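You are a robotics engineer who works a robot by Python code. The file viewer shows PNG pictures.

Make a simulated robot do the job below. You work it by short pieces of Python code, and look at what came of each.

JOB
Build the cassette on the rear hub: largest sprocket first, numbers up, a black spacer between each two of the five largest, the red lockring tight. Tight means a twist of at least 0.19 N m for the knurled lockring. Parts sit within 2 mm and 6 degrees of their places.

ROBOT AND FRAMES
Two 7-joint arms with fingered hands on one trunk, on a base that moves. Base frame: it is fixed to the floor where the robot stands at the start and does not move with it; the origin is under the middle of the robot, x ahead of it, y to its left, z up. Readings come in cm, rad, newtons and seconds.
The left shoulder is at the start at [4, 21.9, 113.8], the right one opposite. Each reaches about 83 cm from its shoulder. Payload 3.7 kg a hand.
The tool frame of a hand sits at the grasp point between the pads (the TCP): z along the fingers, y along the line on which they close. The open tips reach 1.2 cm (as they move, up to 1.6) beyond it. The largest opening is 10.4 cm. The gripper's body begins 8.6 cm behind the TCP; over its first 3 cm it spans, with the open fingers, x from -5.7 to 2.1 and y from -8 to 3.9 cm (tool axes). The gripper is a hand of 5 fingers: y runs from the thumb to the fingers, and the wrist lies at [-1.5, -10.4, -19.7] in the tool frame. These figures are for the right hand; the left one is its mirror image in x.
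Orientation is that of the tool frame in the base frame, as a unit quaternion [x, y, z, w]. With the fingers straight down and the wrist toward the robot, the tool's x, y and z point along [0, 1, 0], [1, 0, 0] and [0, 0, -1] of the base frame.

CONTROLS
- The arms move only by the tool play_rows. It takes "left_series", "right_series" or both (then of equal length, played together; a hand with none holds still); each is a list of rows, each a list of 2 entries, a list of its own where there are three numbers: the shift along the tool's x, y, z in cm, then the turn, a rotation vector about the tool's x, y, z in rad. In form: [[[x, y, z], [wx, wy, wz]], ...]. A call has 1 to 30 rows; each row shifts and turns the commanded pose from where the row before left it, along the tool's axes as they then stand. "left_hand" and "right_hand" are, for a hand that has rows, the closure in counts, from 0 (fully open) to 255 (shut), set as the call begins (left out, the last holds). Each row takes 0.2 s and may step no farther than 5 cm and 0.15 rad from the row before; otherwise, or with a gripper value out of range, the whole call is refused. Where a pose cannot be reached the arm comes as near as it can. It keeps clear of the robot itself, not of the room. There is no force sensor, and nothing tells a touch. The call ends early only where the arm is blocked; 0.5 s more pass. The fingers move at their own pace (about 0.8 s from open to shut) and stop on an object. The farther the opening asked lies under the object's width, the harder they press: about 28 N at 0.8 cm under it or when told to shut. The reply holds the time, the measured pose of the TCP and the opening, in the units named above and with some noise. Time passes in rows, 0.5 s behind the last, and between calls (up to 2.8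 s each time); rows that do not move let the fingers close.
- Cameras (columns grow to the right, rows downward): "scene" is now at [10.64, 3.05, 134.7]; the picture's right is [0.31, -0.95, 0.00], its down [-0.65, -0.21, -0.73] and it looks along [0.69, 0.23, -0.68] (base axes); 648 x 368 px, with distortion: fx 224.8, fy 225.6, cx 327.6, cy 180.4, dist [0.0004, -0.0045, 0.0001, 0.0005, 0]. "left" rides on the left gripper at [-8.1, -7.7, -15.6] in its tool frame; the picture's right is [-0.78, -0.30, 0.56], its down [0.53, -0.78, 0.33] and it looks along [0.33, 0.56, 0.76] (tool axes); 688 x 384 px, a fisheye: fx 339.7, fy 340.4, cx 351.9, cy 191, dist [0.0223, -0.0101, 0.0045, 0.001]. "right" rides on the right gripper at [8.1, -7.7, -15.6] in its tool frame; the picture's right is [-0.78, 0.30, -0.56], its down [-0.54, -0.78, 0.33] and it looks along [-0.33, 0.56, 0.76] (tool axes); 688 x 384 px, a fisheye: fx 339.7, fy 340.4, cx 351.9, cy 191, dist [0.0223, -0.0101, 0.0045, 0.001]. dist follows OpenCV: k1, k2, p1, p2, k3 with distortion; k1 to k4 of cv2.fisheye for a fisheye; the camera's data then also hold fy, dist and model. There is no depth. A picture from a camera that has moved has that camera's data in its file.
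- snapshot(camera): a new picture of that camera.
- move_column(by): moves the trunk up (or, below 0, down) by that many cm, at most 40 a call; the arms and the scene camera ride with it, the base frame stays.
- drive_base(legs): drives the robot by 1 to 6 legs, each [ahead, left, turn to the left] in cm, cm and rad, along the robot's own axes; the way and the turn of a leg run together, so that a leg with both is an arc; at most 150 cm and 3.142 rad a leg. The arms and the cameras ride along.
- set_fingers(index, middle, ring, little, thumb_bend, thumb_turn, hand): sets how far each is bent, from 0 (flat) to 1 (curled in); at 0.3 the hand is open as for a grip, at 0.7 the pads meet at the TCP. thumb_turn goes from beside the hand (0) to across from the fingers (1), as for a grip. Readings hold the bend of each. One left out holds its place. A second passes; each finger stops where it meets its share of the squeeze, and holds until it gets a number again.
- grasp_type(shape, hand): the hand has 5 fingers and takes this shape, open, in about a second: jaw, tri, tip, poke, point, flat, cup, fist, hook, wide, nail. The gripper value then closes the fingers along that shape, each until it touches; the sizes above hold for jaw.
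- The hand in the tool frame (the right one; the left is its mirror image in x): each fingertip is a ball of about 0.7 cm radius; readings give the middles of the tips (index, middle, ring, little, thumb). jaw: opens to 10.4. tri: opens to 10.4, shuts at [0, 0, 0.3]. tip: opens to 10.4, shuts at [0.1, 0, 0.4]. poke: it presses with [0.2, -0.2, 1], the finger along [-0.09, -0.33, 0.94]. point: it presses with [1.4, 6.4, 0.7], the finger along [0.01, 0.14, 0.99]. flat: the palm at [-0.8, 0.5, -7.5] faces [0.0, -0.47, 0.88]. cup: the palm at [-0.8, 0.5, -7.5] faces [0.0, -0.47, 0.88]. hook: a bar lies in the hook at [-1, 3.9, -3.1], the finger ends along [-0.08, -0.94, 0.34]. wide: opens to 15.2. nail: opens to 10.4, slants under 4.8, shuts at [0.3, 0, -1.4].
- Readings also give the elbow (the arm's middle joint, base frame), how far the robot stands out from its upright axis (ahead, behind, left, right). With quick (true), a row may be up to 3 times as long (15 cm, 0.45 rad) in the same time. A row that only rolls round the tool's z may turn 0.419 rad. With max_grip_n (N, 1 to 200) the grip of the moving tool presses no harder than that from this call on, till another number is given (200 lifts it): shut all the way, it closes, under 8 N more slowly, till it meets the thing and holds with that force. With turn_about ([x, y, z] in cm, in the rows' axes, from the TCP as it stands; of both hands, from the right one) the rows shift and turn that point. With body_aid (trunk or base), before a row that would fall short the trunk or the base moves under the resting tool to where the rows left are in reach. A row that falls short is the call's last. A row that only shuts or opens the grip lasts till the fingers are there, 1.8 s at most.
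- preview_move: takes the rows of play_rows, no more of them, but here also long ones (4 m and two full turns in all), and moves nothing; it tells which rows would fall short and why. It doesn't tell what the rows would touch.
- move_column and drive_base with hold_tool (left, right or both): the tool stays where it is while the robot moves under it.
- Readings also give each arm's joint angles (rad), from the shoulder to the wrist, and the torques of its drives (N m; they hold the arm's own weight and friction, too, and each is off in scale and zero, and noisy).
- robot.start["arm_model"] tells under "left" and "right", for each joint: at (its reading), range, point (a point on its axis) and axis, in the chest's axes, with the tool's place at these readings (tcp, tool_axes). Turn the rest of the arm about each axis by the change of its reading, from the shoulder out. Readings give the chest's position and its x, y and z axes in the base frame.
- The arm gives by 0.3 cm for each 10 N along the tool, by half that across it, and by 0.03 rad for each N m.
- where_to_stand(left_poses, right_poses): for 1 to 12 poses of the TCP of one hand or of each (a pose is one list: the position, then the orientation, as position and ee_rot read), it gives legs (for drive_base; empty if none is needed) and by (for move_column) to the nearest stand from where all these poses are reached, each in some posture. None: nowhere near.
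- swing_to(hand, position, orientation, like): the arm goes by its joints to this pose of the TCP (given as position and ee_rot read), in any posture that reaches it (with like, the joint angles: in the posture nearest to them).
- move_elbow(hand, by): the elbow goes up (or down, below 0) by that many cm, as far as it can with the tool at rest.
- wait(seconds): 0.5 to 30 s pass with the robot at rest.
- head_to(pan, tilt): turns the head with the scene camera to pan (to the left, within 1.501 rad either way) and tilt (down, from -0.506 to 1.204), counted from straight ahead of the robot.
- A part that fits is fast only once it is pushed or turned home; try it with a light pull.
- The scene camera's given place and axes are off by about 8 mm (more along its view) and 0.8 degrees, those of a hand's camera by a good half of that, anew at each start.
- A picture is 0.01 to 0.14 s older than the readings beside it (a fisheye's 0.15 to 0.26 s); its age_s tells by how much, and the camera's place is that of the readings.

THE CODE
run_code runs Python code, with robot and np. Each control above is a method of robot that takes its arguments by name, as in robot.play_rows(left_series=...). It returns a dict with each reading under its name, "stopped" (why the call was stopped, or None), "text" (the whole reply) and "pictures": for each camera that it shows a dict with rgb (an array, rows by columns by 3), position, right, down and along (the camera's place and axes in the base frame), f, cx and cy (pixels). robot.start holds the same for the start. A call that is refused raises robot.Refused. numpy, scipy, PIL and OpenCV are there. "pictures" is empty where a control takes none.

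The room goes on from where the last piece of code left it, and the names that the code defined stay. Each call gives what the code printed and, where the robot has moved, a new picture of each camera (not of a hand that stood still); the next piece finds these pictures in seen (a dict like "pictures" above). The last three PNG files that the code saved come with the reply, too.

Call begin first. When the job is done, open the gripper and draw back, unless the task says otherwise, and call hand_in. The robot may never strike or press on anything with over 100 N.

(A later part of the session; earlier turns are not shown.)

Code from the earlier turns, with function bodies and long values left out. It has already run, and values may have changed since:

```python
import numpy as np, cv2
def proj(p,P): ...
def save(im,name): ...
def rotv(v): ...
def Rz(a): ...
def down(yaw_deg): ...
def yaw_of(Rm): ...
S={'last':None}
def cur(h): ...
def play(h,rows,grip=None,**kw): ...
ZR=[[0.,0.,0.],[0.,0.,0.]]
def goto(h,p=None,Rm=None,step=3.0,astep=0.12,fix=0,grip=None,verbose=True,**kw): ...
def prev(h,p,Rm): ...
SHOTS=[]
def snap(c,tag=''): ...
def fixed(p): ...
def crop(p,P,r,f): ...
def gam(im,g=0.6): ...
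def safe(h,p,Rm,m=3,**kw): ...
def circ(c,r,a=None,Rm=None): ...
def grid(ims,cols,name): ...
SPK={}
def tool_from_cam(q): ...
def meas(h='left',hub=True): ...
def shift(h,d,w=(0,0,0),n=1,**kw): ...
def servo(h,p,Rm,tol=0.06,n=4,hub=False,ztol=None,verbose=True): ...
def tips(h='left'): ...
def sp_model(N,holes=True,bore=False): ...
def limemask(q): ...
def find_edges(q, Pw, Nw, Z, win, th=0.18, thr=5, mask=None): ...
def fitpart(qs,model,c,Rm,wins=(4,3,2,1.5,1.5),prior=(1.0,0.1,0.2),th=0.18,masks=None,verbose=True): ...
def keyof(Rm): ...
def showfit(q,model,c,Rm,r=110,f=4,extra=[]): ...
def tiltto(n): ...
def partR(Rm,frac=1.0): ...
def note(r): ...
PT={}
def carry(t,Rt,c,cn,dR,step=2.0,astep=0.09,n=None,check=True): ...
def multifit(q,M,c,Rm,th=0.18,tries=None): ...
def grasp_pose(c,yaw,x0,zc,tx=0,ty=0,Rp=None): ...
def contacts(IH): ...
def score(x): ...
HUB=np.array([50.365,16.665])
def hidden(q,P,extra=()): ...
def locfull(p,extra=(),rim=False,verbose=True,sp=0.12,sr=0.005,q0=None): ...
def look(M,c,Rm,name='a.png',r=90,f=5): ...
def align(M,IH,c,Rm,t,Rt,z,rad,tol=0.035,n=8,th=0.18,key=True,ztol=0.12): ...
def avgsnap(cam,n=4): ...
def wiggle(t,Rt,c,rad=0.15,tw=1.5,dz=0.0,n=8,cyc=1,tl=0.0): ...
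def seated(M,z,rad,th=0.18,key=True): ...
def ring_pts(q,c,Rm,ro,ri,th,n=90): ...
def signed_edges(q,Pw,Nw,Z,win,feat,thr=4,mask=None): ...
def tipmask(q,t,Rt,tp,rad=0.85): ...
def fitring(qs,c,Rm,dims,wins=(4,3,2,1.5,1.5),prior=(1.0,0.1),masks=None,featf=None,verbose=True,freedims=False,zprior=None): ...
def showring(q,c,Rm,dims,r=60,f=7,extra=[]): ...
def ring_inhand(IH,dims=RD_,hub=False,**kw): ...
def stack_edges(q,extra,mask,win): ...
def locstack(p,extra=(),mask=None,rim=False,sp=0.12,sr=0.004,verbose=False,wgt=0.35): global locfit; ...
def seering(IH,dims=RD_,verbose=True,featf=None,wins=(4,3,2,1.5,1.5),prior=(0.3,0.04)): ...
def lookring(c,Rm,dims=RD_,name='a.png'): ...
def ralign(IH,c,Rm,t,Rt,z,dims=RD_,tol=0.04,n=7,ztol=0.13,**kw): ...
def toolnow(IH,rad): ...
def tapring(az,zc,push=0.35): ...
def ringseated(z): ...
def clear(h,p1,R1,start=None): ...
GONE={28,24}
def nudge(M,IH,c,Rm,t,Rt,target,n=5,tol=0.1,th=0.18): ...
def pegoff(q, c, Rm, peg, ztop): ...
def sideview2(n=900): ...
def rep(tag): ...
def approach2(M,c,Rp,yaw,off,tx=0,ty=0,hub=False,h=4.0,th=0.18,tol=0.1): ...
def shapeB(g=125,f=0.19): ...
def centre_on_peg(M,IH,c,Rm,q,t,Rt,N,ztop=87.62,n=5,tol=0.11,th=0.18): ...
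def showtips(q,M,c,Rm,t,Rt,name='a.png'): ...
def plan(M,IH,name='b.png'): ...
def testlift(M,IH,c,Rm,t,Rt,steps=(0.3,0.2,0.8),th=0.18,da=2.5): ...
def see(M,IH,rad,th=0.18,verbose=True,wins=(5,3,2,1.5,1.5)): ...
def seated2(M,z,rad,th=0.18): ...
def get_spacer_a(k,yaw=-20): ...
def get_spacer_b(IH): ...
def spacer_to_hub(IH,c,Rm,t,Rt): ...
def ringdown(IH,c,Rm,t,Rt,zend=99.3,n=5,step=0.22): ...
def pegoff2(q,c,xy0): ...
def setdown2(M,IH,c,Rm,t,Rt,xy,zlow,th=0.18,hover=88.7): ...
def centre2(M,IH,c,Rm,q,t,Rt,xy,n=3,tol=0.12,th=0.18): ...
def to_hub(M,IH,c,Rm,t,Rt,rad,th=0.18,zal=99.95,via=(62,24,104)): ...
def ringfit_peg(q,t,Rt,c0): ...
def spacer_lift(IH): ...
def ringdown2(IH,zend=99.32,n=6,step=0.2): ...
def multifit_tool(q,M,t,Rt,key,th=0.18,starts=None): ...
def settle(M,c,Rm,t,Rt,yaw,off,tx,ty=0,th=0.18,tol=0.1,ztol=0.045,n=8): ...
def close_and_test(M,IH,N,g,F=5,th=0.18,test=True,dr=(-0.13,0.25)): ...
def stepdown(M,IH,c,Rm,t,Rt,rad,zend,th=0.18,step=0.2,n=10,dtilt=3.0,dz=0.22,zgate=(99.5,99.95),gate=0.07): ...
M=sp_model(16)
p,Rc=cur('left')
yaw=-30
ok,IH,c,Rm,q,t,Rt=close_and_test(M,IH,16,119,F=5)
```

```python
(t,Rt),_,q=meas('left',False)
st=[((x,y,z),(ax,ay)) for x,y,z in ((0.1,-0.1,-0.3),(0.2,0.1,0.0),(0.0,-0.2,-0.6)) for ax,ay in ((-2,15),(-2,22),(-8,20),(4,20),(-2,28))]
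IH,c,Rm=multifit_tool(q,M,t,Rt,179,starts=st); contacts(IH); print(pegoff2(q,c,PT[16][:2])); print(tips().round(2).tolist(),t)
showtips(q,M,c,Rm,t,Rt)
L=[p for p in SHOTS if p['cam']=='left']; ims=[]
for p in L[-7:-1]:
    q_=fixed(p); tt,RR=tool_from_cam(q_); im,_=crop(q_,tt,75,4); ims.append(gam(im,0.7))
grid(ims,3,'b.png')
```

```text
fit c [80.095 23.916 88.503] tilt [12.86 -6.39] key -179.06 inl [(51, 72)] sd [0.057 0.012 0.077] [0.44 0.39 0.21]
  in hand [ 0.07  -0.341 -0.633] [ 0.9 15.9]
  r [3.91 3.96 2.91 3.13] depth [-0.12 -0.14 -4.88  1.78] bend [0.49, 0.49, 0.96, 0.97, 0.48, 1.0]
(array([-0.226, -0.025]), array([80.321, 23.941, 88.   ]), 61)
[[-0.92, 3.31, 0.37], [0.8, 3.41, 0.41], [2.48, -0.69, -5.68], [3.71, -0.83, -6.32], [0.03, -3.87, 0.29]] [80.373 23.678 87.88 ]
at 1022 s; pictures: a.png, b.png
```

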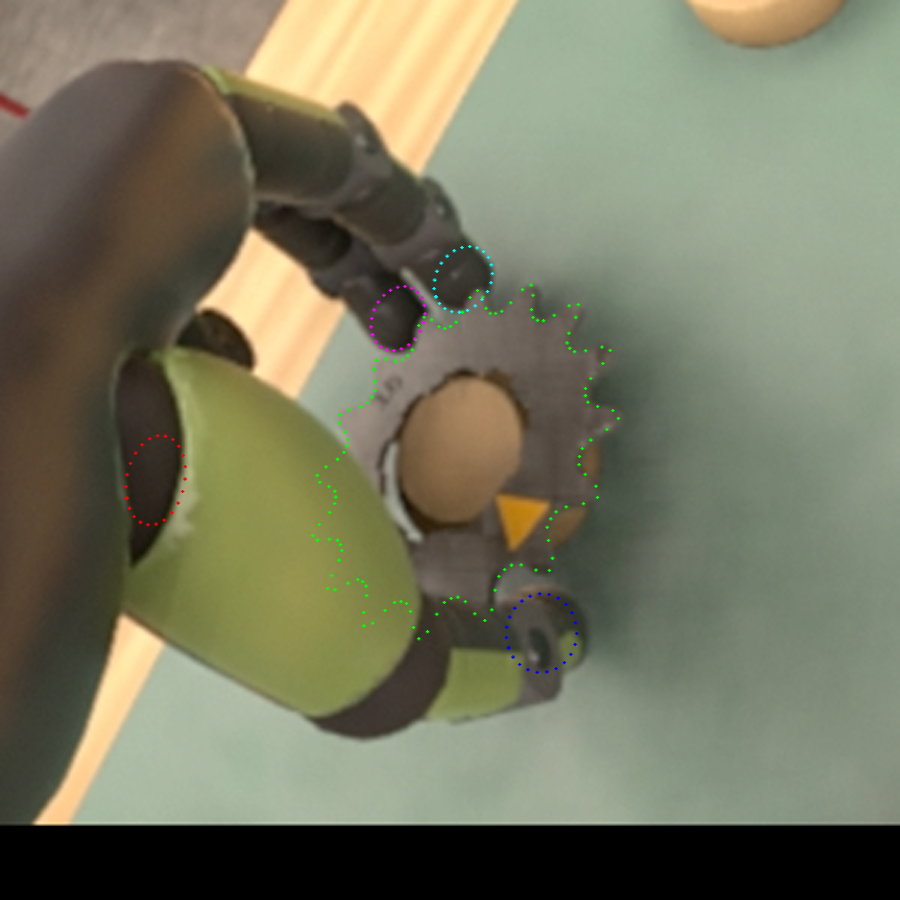

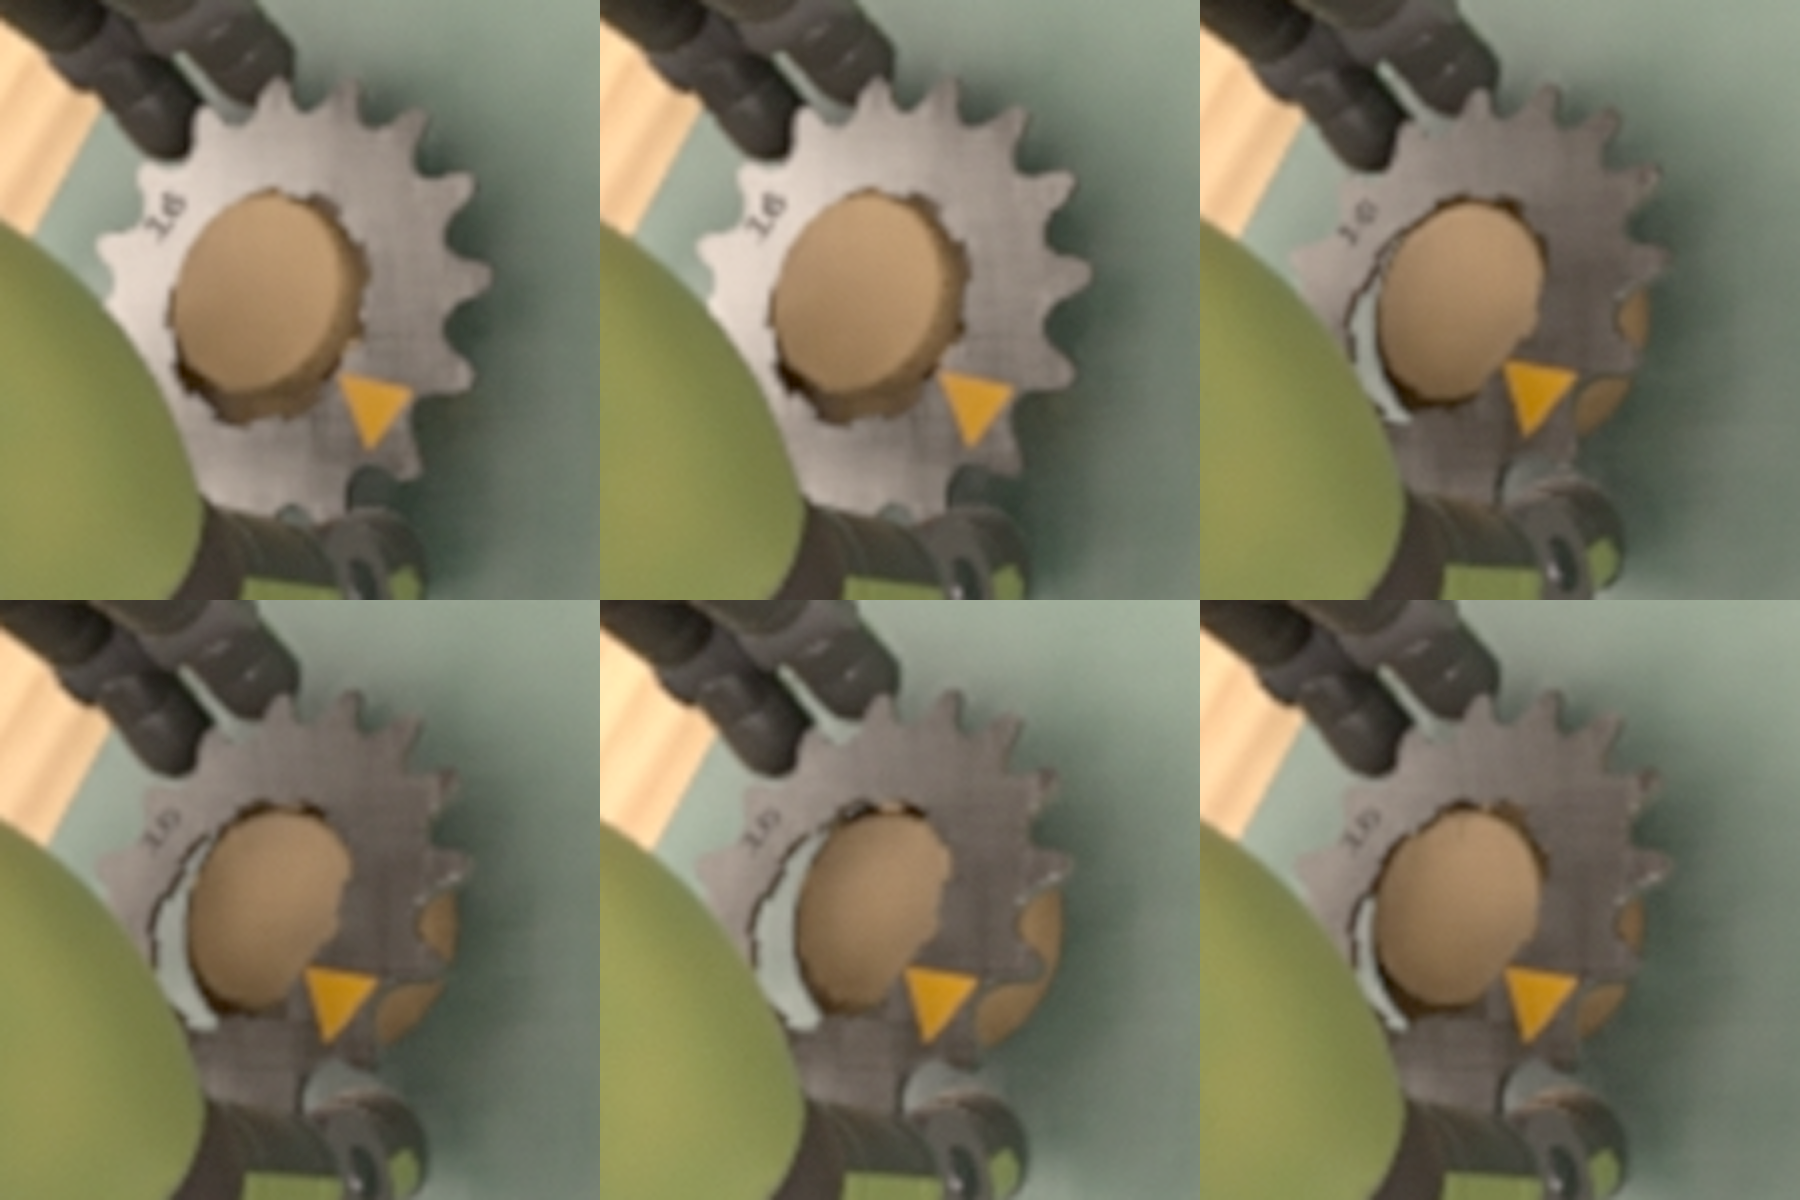

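```python
def fit_tool(M,IH,th=0.18):
    (t,Rt),_,q=meas('left',False); c,Rm=fitpart([q],M,t+Rt@IH[0],Rt@IH[1],wins=(2.5,2,1.5),th=th,prior=(0.1,0.04,0.05)); IH=(Rt.T@(c-t),Rt.T@Rm)
    print('  in hand',IH[0],np.degrees(IH[1][:2,2]).round(1),'w',S['last']['left_width']); return IH,c,Rm,q,t,Rt
carry(t,Rt,c,np.r_[PT[16][:2],88.3],partR(Rm,0.28),n=3); IH,c,Rm,q,t,Rt=fit_tool(M,IH); print(pegoff2(q,c,PT[16][:2]))
for i in range(3):
    if c[2]<88.1 and np.linalg.norm(c[:2]-PT[16][:2])<0.15: break
    carry(t,Rt,c,np.r_[PT[16][:2],88.03],np.eye(3),n=2); IH,c,Rm,q,t,Rt=fit_tool(M,IH); print(pegoff2(q,c,PT[16][:2]))
print((t+tips()@Rt.T)[[0,1,4]]); contacts(IH)
save(showfit(q,M,c,Rm,r=90,f=5,extra=[circ(PT[16],1.4),circ(c,1.6,Rm=Rm)]),'a.png')
```

```text
fit c [80.376 23.894 88.324] tilt [ 9.38 -5.2 ] key -179.98 inl [(36, 64)] sd [0.051 0.01  0.063] [0.53 0.39 0.22]
  in hand [ 0.061 -0.294 -0.717] [ 0.3 16.6] w 5.56
(array([-0.009, -0.035]), array([80.386, 23.93 , 88.   ]), 55)
fit c [80.345 23.947 88.179] tilt [10.08 -5.86] key -179.74 inl [(41, 65)] sd [0.05  0.008 0.06 ] [0.48 0.37 0.19]
  in hand [ 0.056 -0.279 -0.754] [-0.  17.4] w 5.56
(array([0.024, 0.035]), array([80.321, 23.912, 88.   ]), 61)
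fit c [80.291 23.932 88.178] tilt [10.26 -5.64] key -179.98 inl [(47, 71)] sd [0.05  0.008 0.063] [0.46 0.37 0.19]
  in hand [ 0.047 -0.288 -0.775] [ 0.2 17.3] w 5.54
(array([-0.05 ,  0.027]), array([80.341, 23.905, 88.   ]), 60)
fit c [80.294 23.955 88.219] tilt [10.33 -5.89] key -179.62 inl [(43, 72)] sd [0.05  0.008 0.062] [0.47 0.36 0.19]
  in hand [ 0.043 -0.291 -0.771] [ 0.  17.4] w 5.54
(array([-0.029,  0.022]), array([80.323, 23.933, 88.   ]), 59)
[[83.028 21.287 87.441]
 [83.97  22.73  87.412]
 [77.32  25.465 86.869]]
  r [3.9  3.96 3.07 2.98] depth [-0.1  -0.09 -4.65  1.92] bend [0.49, 0.49, 0.96, 0.97, 0.49, 0.99]
at 1025 s; pictures: scene, left, a.png
```

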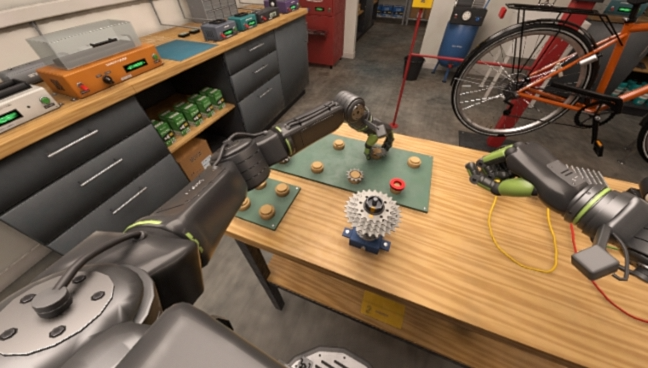

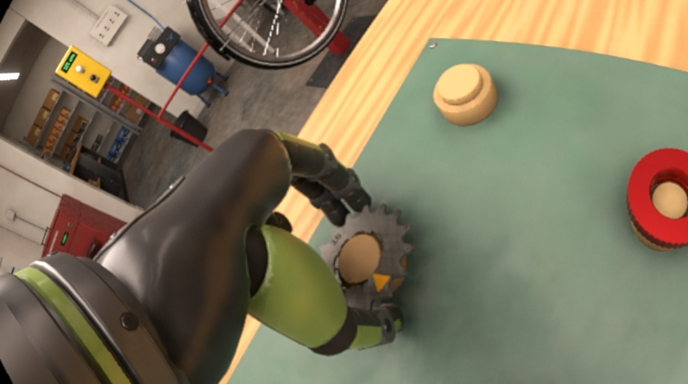

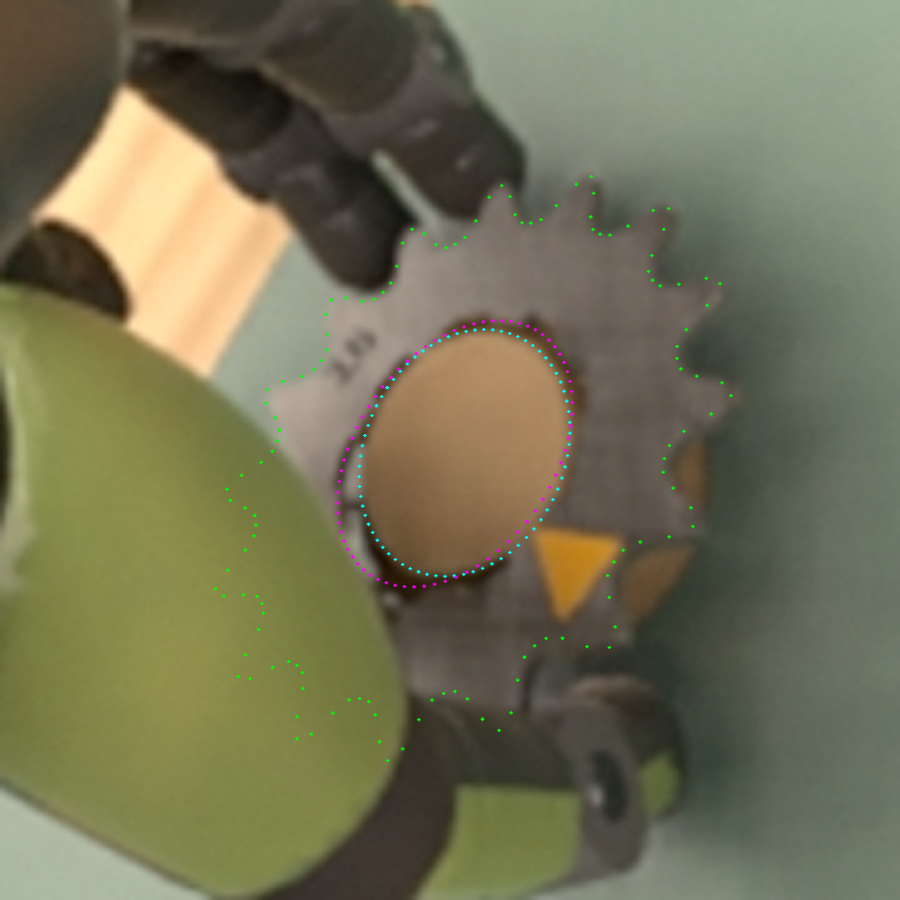

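```python
note(robot.set_fingers(thumb_bend=0.3,hand='left')); note(robot.wait(seconds=1.5)); print(tips()[[0,1,4]].round(2).tolist())
(t,Rt),_,q=meas('left',False); im1=gam(crop(q,PT[16],80,4)[0],0.8)
play('left',[ZR]*4,50,max_grip_n=30)
(t,Rt),_,q=meas('left',False); c,Rm=multifit(q,M,np.r_[PT[16][:2],87.62],Rz(np.radians(180))); IH=(Rt.T@(c-t),Rt.T@Rm)
save(np.hstack([im1,showfit(q,M,c,Rm,r=80,f=4)]),'a.png')
```

```text
[[-0.9, 3.57, 0.39], [0.8, 3.52, 0.43], [0.09, -4.11, 0.4]]
fit c [80.786 24.043 87.355] tilt [ 4.58 -8.58] key -170.14 inl [(23, 38)] sd [0.088 0.016 0.089] [0.76 0.43 0.22]
at 1029 s; pictures: scene, left, a.png
```

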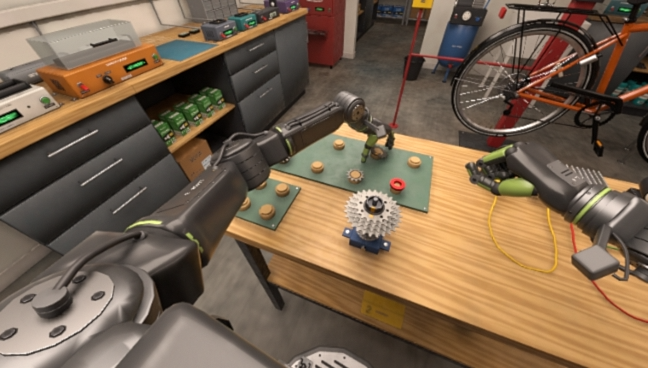

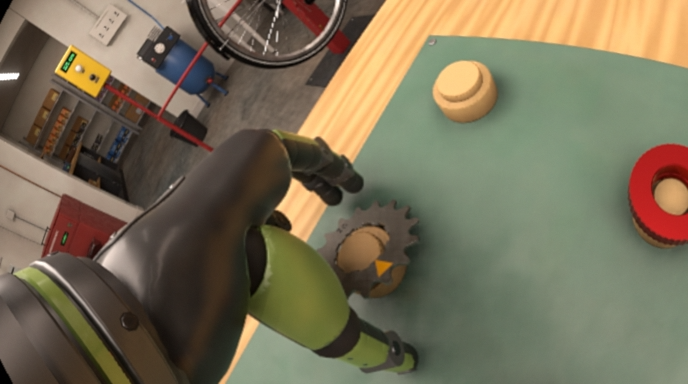

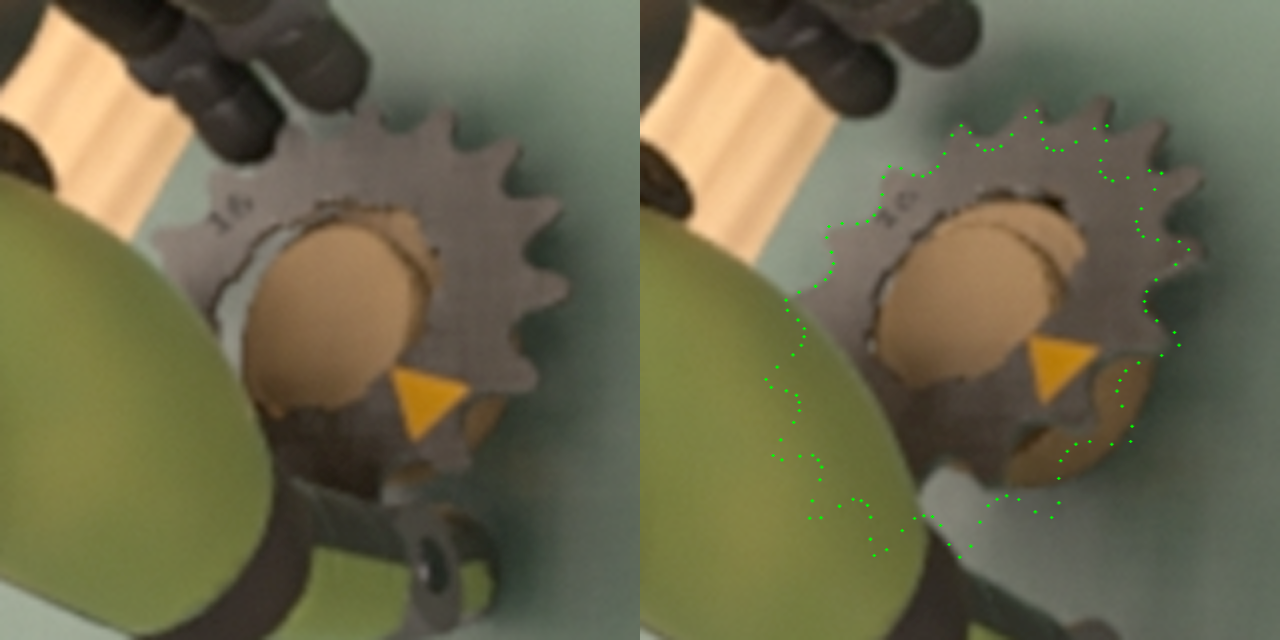

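```python
play('left',[ZR]*3,10)
p,Rc=cur('left'); goto('left',p+[0,0,3],Rc,step=1.0,verbose=False)
p,Rc=cur('left'); goto('left',p+down(-30)@[2.0,0,0]+[0,0,1],down(-30),step=1.0,verbose=False)
(t,Rt),_,q=meas('left',False)
def leanfit(q,M,peg,key,azs,th=0.18,dz=0.0):
    best=None; m=[limemask(q)]; N=int(round((np.linalg.norm(M[0][:,:2],axis=1)>2.0).sum()/8))
    for az in azs:
        for tl,of in ((20,0.6),(14,0.45),(27,0.75)):
            d=np.array([np.cos(np.radians(az)),np.sin(np.radians(az)),0]); n=d*np.sin(np.radians(tl))+[0,0,np.cos(np.radians(tl))]
            c1,R1=fitpart([q],M,np.r_[peg[:2],87.78+dz]+d*of,tiltto(n)@Rz(np.radians(key)),wins=(6,4,2.5,1.5),th=th,masks=m,verbose=False)
            e,n2,ok,wall,g=find_edges(q,c1+M[0]@R1.T,M[1]@R1.T,R1[:,2],1.5,th,mask=m[0])
            sc_=(ok&(np.abs(((e-proj(q,c1+M[0]@R1.T))*n2).sum(1))<0.5)).sum()
            if best is None or sc_>best[0]: best=(sc_,c1,R1)
    c,Rm=fitpart([q],M,best[1],best[2],th=th,wins=(2,1.5))
    print('off peg',c[:2]-peg[:2],'downhill az',np.degrees(np.arctan2(Rm[1,2],Rm[0,2])),'tilt',np.degrees(np.arccos(Rm[2,2])))
    save(showfit(q,M,c,Rm,r=80,f=6,extra=[circ(peg,1.4),circ(c,1.62,Rm=Rm),np.array([c+Rm@[r_,0,0] for r_ in np.linspace(1.7,2.8,8)])]),'a.png')
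    return c,Rm
c,Rm=leanfit(q,M,PT[16],190,(-45,-30,-15,0))
```

```text
fit c [80.575 23.478 87.887] tilt [ 13.12 -14.34] key -158.88 inl [(66, 104)] sd [0.027 0.008 0.05 ] [0.36 0.32 0.17]
off peg [ 0.232 -0.448] downhill az -47.53607910657357 tilt 19.8311111849248
at 1037 s; pictures: scene, left, a.png
```

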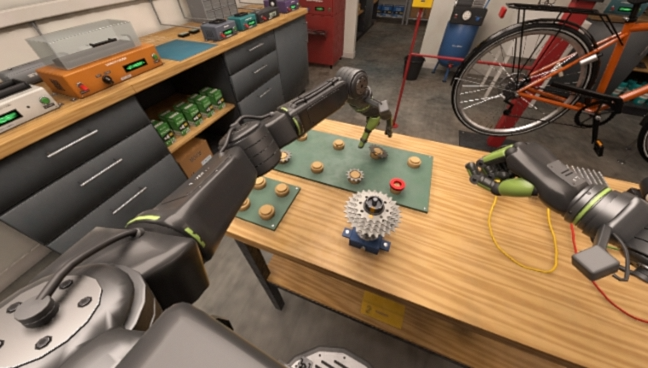

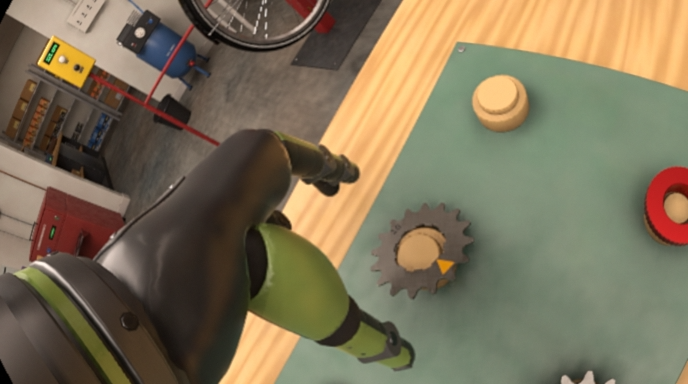

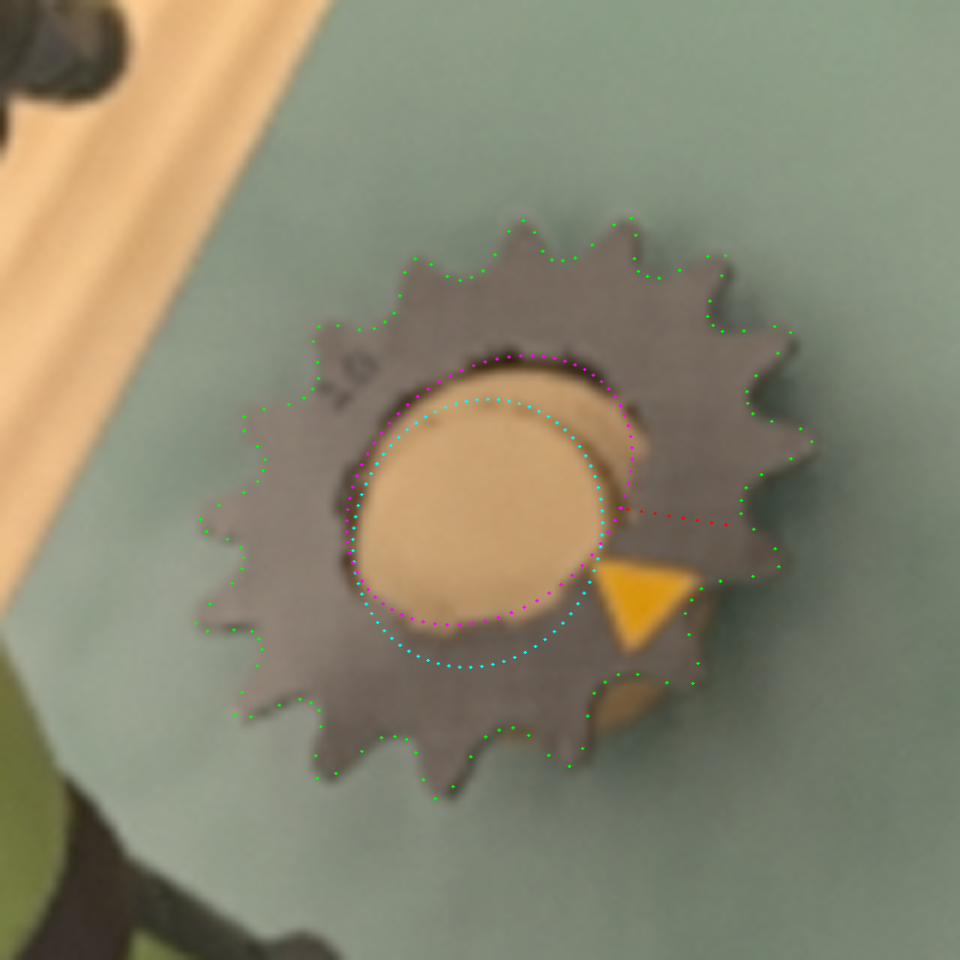

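```python
Rm=Rm@Rz(np.radians(-22.5)); c,Rm=fitpart([q],M,c,Rm,wins=(2,1.5))
for y_ in (45,30,15,0,-15):
    _,Rg=grasp_pose(c,y_,0,0,0.15,0,Rm); print(y_,prev('left',c-Rg@[0,0,0.33],Rg)[:260].replace('\n',' | '))
```

```text
fit c [80.584 23.477 87.875] tilt [ 13.15 -14.43] key 179.18 inl [(65, 104)] sd [0.027 0.008 0.049] [0.36 0.31 0.17]
45 left hand would fall short: row 9 (row 9: the arm is stretched; short by 0.4 cm and 0.14 rad; no clear posture reaches the last pose from here; it does with the base 10.0 cm ahead and 0.0 to the left; it does with the tool turned by [-0.017, -0.506, -0.14] rad
30 left hand would fall short: row 8 (row 8: the arm is stretched; short by 0.2 cm and 0.052 rad; no clear posture reaches the last pose from here; it does with the base 10.0 cm ahead and 0.0 to the left; it does with the tool turned by [-0.07, -0.244, -0.052] ra
15 every row is in reach | left fingertips at the last pose, as now bent (base frame): [[86.0, 24.2, 86.7], [85.7, 25.8, 87.2], [80.6, 24.1, 94.2], [80.5, 24.9, 95.2], [75.1, 21.8, 88.9]]
0 every row is in reach | left fingertips at the last pose, as now bent (base frame): [[85.9, 22.8, 86.3], [86.1, 24.4, 86.7], [81.2, 24.4, 94.1], [81.3, 25.2, 95.1], [74.9, 23.2, 89.3]]
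-15 every row is in reach | left fingertips at the last pose, as now bent (base frame): [[85.5, 21.4, 86.0], [86.0, 23.0, 86.3], [81.9, 24.5, 94.0], [82.3, 25.4, 94.9], [75.1, 24.7, 89.6]]
at 1037 s; pictures: scene
```

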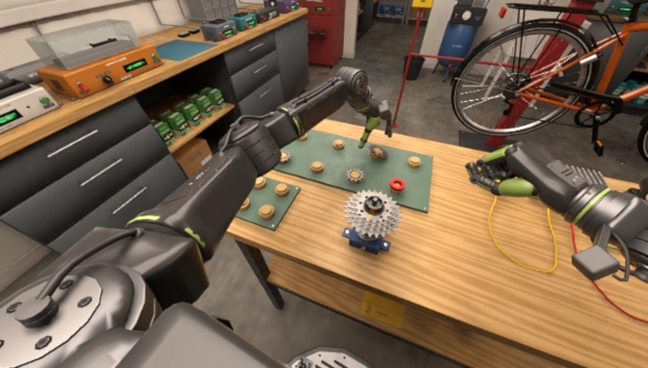

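```python
play('left',[ZR]*4,58,max_grip_n=30); tp_=tips(); print(tp_[[0,1,4]].round(2).tolist())
az=-52; dvec=np.array([np.cos(np.radians(az)),np.sin(np.radians(az)),0]); Rg=down(az)@rotv(np.radians([4,0,0]))
fm=tp_[[0,1]].mean(0)
def tcp_for(ball): return ball-Rg@fm
b0=np.r_[c[:2],86.76]+dvec*(3.65+0.45)
print(prev('left',tcp_for(b0),Rg)[:300])
goto('left',tcp_for(b0)+[0,0,4],Rg,verbose=False)
t,Rt,q=servo('left',tcp_for(b0)+[0,0,2.0],Rg,0.15)
t,Rt,q=servo('left',tcp_for(b0)+[0,0,0.5],Rg,0.15,ztol=0.25)
t,Rt,q=servo('left',tcp_for(b0),Rg,0.15,ztol=0.07,n=5)
c1,R1=fitpart([q],M,c,Rm,wins=(4,3,2,1.5)); print('balls',(t+tips()@Rt.T)[[0,1,4]]); IH=(Rt.T@(c1-t),Rt.T@R1); contacts(IH)
showtips(q,M,c1,R1,t,Rt)
```

```text
[[-0.89, 4.8, 0.41], [0.88, 4.66, 0.34], [-0.04, -4.74, 0.3]]
every row is in reach
left fingertips at the last pose, as now bent (base frame): [[82.3, 19.7, 86.8], [83.7, 20.8, 86.8], [81.9, 25.7, 93.1], [82.8, 26.4, 93.7], [77.2, 27.7, 87.5]]
servo 1 at [80.322 23.949 89.585] err [0.099 0.002 0.121] [ 0.001 -0.005  0.001]
servo 1 at [80.171 24.067 88.013] err [-0.052  0.12   0.049] [-0.003  0.004  0.004]
servo 1 at [80.182 23.973 87.469] err [-0.041  0.027  0.005] [ 0.001 -0.002 -0.006]
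fit c [80.723 23.399 87.787] tilt [ 12.62 -15.34] key 178.93 inl [(67, 85)] sd [0.04  0.01  0.057] [0.31 0.25 0.14]
balls [[82.388 19.663 86.727]
 [83.707 20.851 86.81 ]
 [77.248 27.708 87.497]]
  r [4.21 4.02 3.64 5.09] depth [-0.46 -0.51 -4.74  2.1 ] bend [0.39, 0.39, 0.95, 0.96, 0.39, 0.99]
at 1044 s; pictures: scene, left, a.png
```

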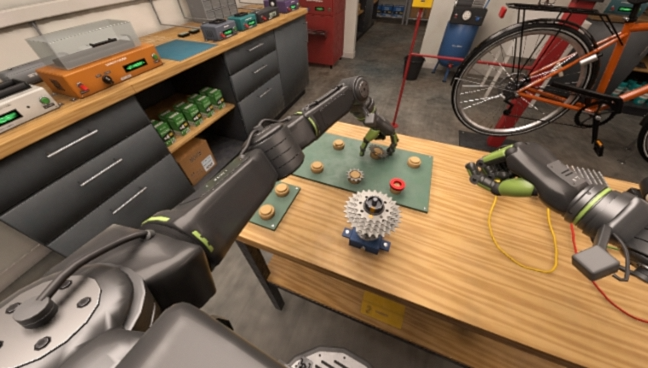

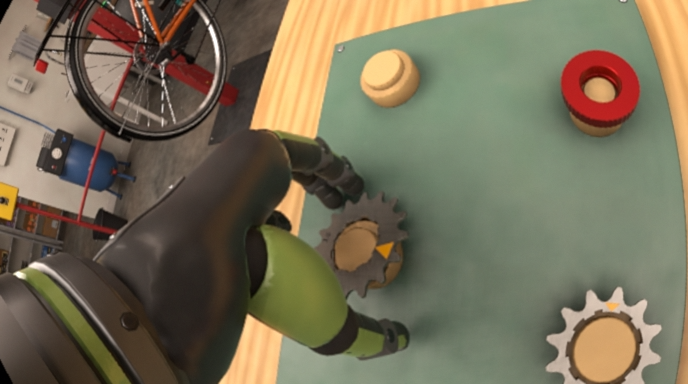

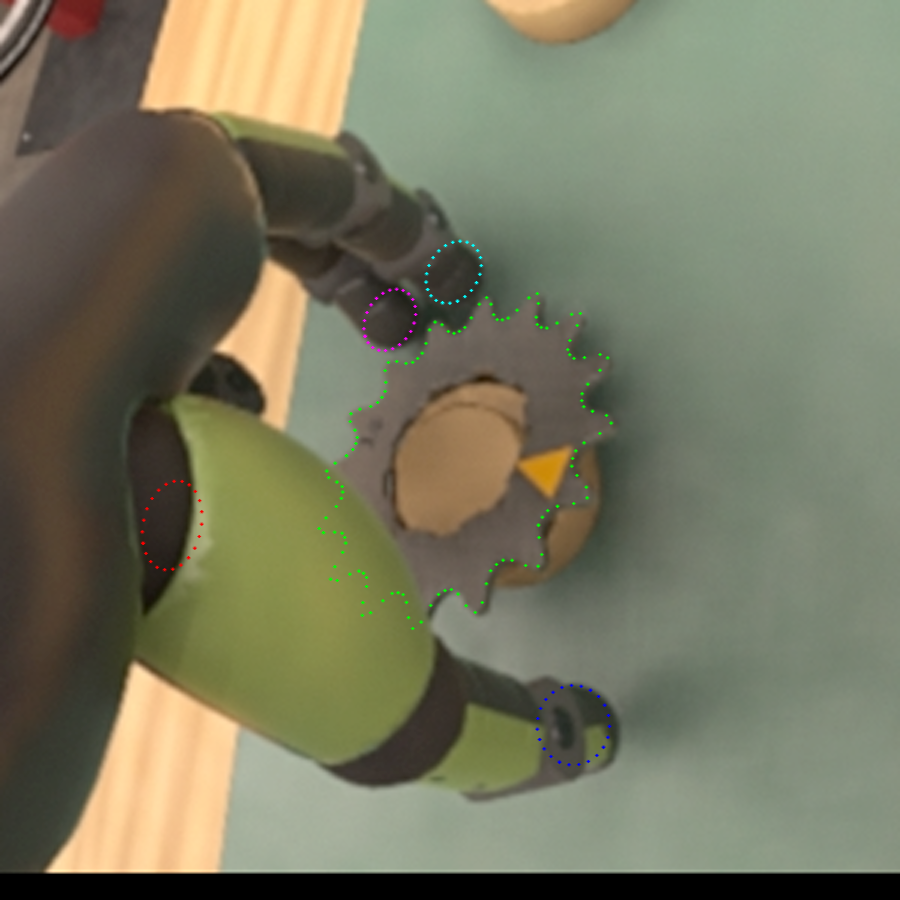

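```python
import inspect
(t,Rt),_,q=meas('left',False)
c1,R1=fitpart([q],M,c1,R1,wins=(4,2.5,1.5))
print('TCP',t,'c',c1,'off',c1[:2]-np.array(PT[16][:2]),'az',np.degrees(np.arctan2(R1[1,2],R1[0,2])),'tilt',np.degrees(np.arccos(R1[2,2])),'key',keyof(R1))
print('dvec',dvec,'fm',fm)
B=t+tips()@Rt.T; print('balls',B.round(2))
IH=(Rt.T@(c1-t),Rt.T@R1); contacts(IH)
showtips(q,M,c1,R1,t,Rt)
```

```text
fit c [80.749 23.396 87.752] tilt [ 12.61 -15.39] key 178.91 inl [(65, 82)] sd [0.043 0.01  0.06 ] [0.33 0.26 0.15]
TCP [80.184 23.976 87.466] c [80.749 23.396 87.752] off [ 0.407 -0.53 ] az -50.68267969290382 tilt 20.32081680660922 key 178.91051558997458
dvec [ 0.616 -0.788  0.   ] fm [-0.005  4.73   0.375]
balls [[82.39 19.67 86.72]
 [83.71 20.85 86.81]
 [81.96 25.66 93.1 ]
 [82.83 26.48 93.77]
 [77.25 27.71 87.49]]
  r [4.18 3.99 3.66 5.12] depth [-0.49 -0.54 -4.76  2.08] bend [0.39, 0.39, 0.95, 0.96, 0.39, 0.99]
at 1044 s; pictures: a.png
```

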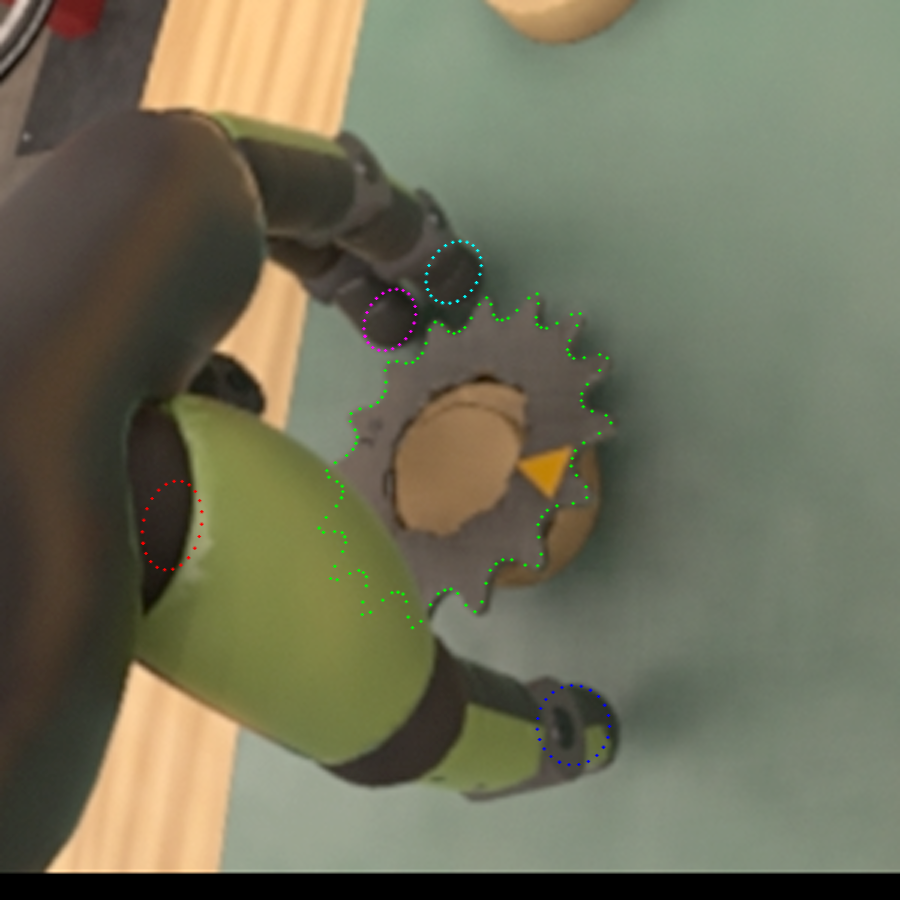

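```python
def rep16():
    global c1,R1,t,Rt,q
    (t,Rt),_,q=meas('left',False)
    c1,R1=multifit(q,M,c1,R1)
    B=t+tips()@Rt.T
    print('TCP',t,'off',c1[:2]-np.array(PT[16][:2]),'z',c1[2].round(2),'az',np.degrees(np.arctan2(R1[1,2],R1[0,2])).round(0),'tilt',np.degrees(np.arccos(R1[2,2])).round(1),'ballz',B[:2,2].round(2))
    contacts((Rt.T@(c1-t),Rt.T@R1))
for st in (0.35,0.3):
    shift('left',-dvec*st,n=2); rep16()
showtips(q,M,c1,R1,t,Rt)
```

```text
fit c [80.685 23.333 87.738] tilt [ 12.88 -23.82] key 179.27 inl [(57, 81)] sd [0.039 0.009 0.05 ] [0.32 0.2  0.13]
TCP [80.022 24.318 87.419] off [ 0.342 -0.593] z 87.74 az -62.0 tilt 28.2 ballz [86.68 86.76]
  r [3.73 3.64 4.69 5.11] depth [-0.88 -0.76 -3.92  2.94] bend [0.39, 0.39, 0.95, 0.96, 0.39, 0.99]
fit c [80.703 23.33  87.728] tilt [ 12.94 -24.  ] key 179.13 inl [(51, 76)] sd [0.039 0.01  0.051] [0.33 0.21 0.12]
TCP [79.963 24.377 87.397] off [ 0.36  -0.596] z 87.73 az -62.0 tilt 28.4 ballz [86.67 86.69]
  r [3.66 3.75 4.76 5.18] depth [-0.85 -0.79 -3.84  3.02] bend [0.39, 0.39, 0.95, 0.96, 0.39, 0.99]
at 1045 s; pictures: scene, left, a.png
```

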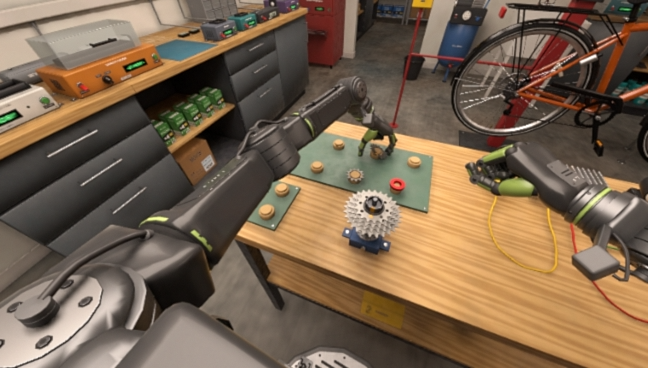

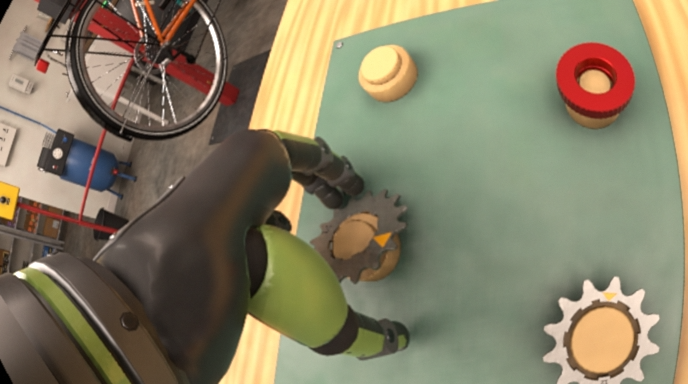

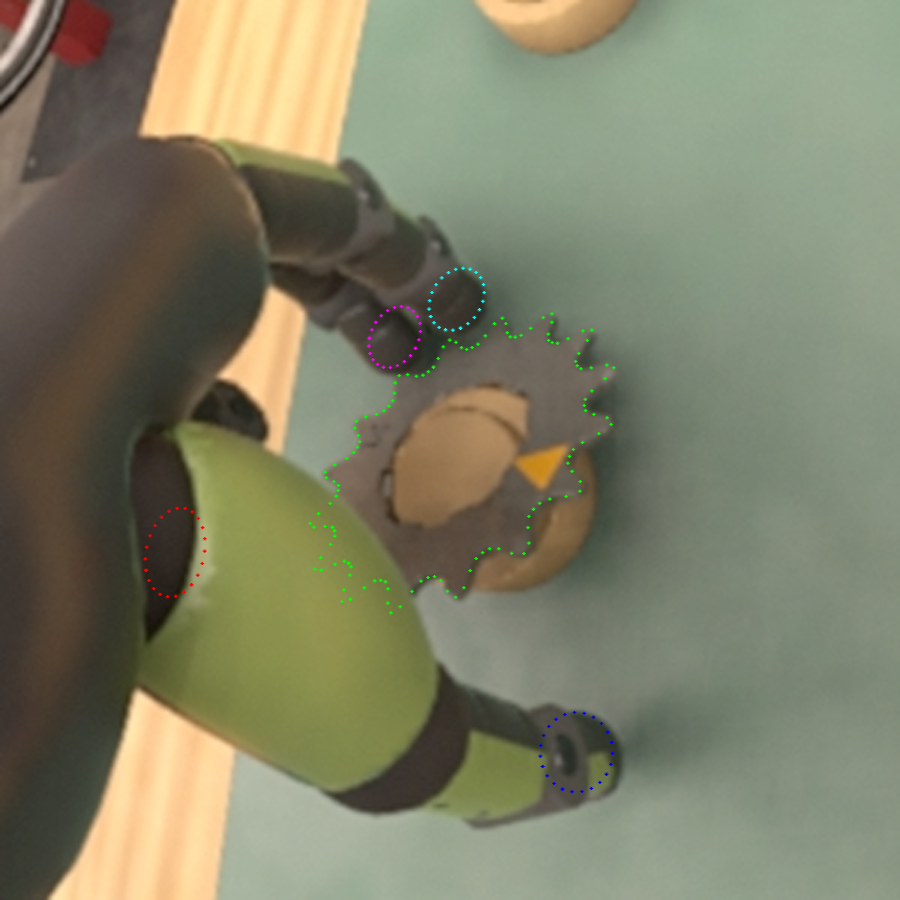

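```python
shift('left',dvec*0.7+[0,0,0.15],n=2); rep16()
shift('left',[0,0,2.7],n=3); rep16()
showtips(q,M,c1,R1,t,Rt)
print(Rg, yaw_of(Rt))
```

```text
fit c [80.703 23.32  87.757] tilt [ 13.27 -24.54] key 179.63 inl [(50, 66)] sd [0.041 0.01  0.053] [0.44 0.21 0.15]
TCP [80.221 23.887 87.416] off [ 0.36  -0.607] z 87.76 az -62.0 tilt 29.1 ballz [86.67 86.72]
  r [4.13 4.05 4.37 4.67] depth [-1.14 -1.01 -4.05  2.82] bend [0.39, 0.39, 0.95, 0.96, 0.39, 0.99]
fit c [80.641 23.325 87.866] tilt [ 13.56 -24.65] key 179.63 inl [(80, 112)] sd [0.03  0.008 0.05 ] [0.23 0.2  0.12]
TCP [80.361 23.802 90.197] off [ 0.298 -0.601] z 87.87 az -61.0 tilt 29.4 ballz [89.45 89.5 ]
  r [2.96 3.06 5.46 5.78] depth [-3.57 -3.45 -6.46  0.42] bend [0.39, 0.39, 0.95, 0.96, 0.39, 0.99]
[[ 0.788  0.614 -0.043]
 [ 0.616 -0.786  0.055]
 [ 0.    -0.07  -0.998]] -52.3777819256154
at 1047 s; pictures: scene, left, a.png
```

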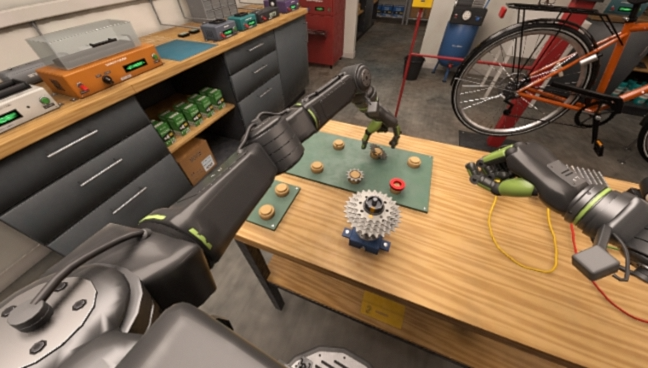

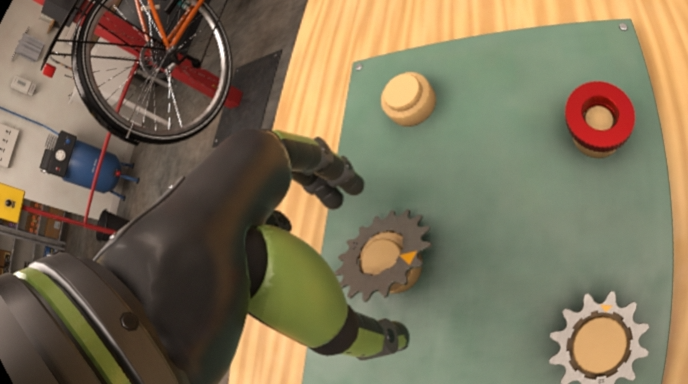

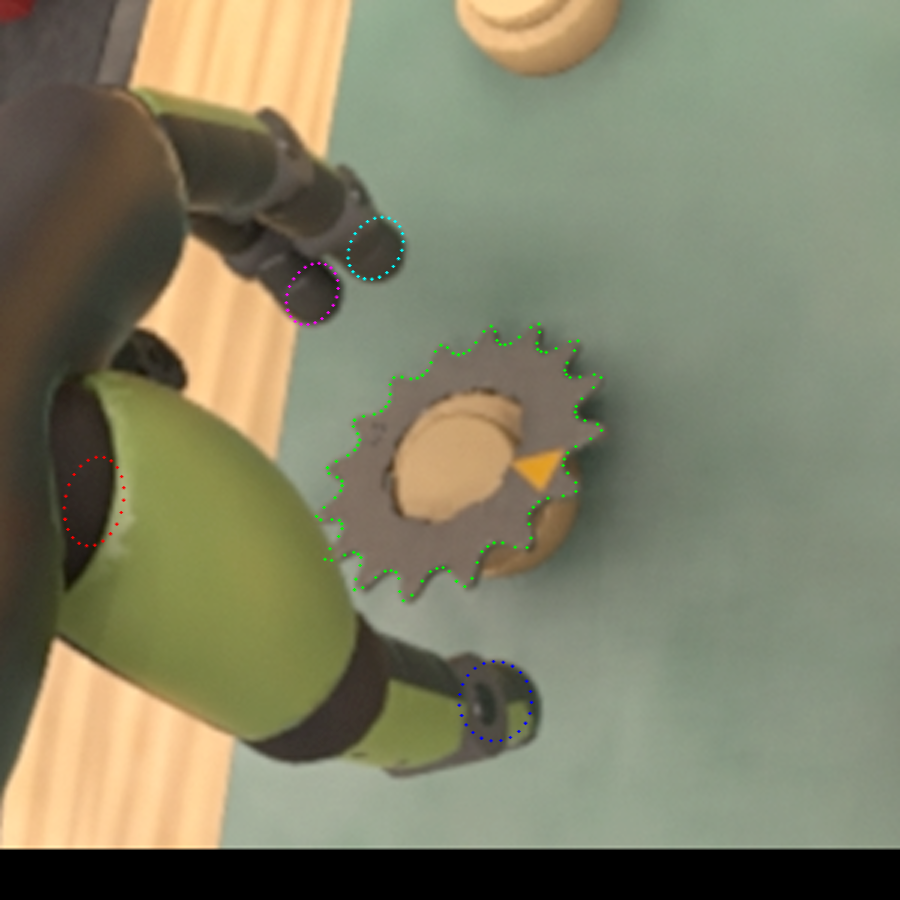

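```python
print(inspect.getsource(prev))
d16=np.array([np.cos(np.radians(-61)),np.sin(np.radians(-61)),0])
peg=np.r_[PT[16][:2],0]
for yaw in (-61,-52,-45,-38):
    for tl in (8,11,14):
        Rq=down(yaw)@rotv(np.radians([tl,0,0]))
        if Rq[2,1]>0: Rq=down(yaw)@rotv(np.radians([-tl,0,0]))
        th_=peg-1.9*d16+[0,0,89.0]
        tp=th_-Rq@np.array([0,-3.2,0.3])
        print(yaw,tl,tp.round(1),prev('left',tp,Rq)[:110])
print({k:v for k,v in S['last'].items() if 'stand' in k or 'out' in k or 'chest' in k})
```

```text
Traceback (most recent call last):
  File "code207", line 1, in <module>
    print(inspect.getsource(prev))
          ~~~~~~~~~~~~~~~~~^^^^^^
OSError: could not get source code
at 1047 s; pictures: none, as the robot has not moved
```

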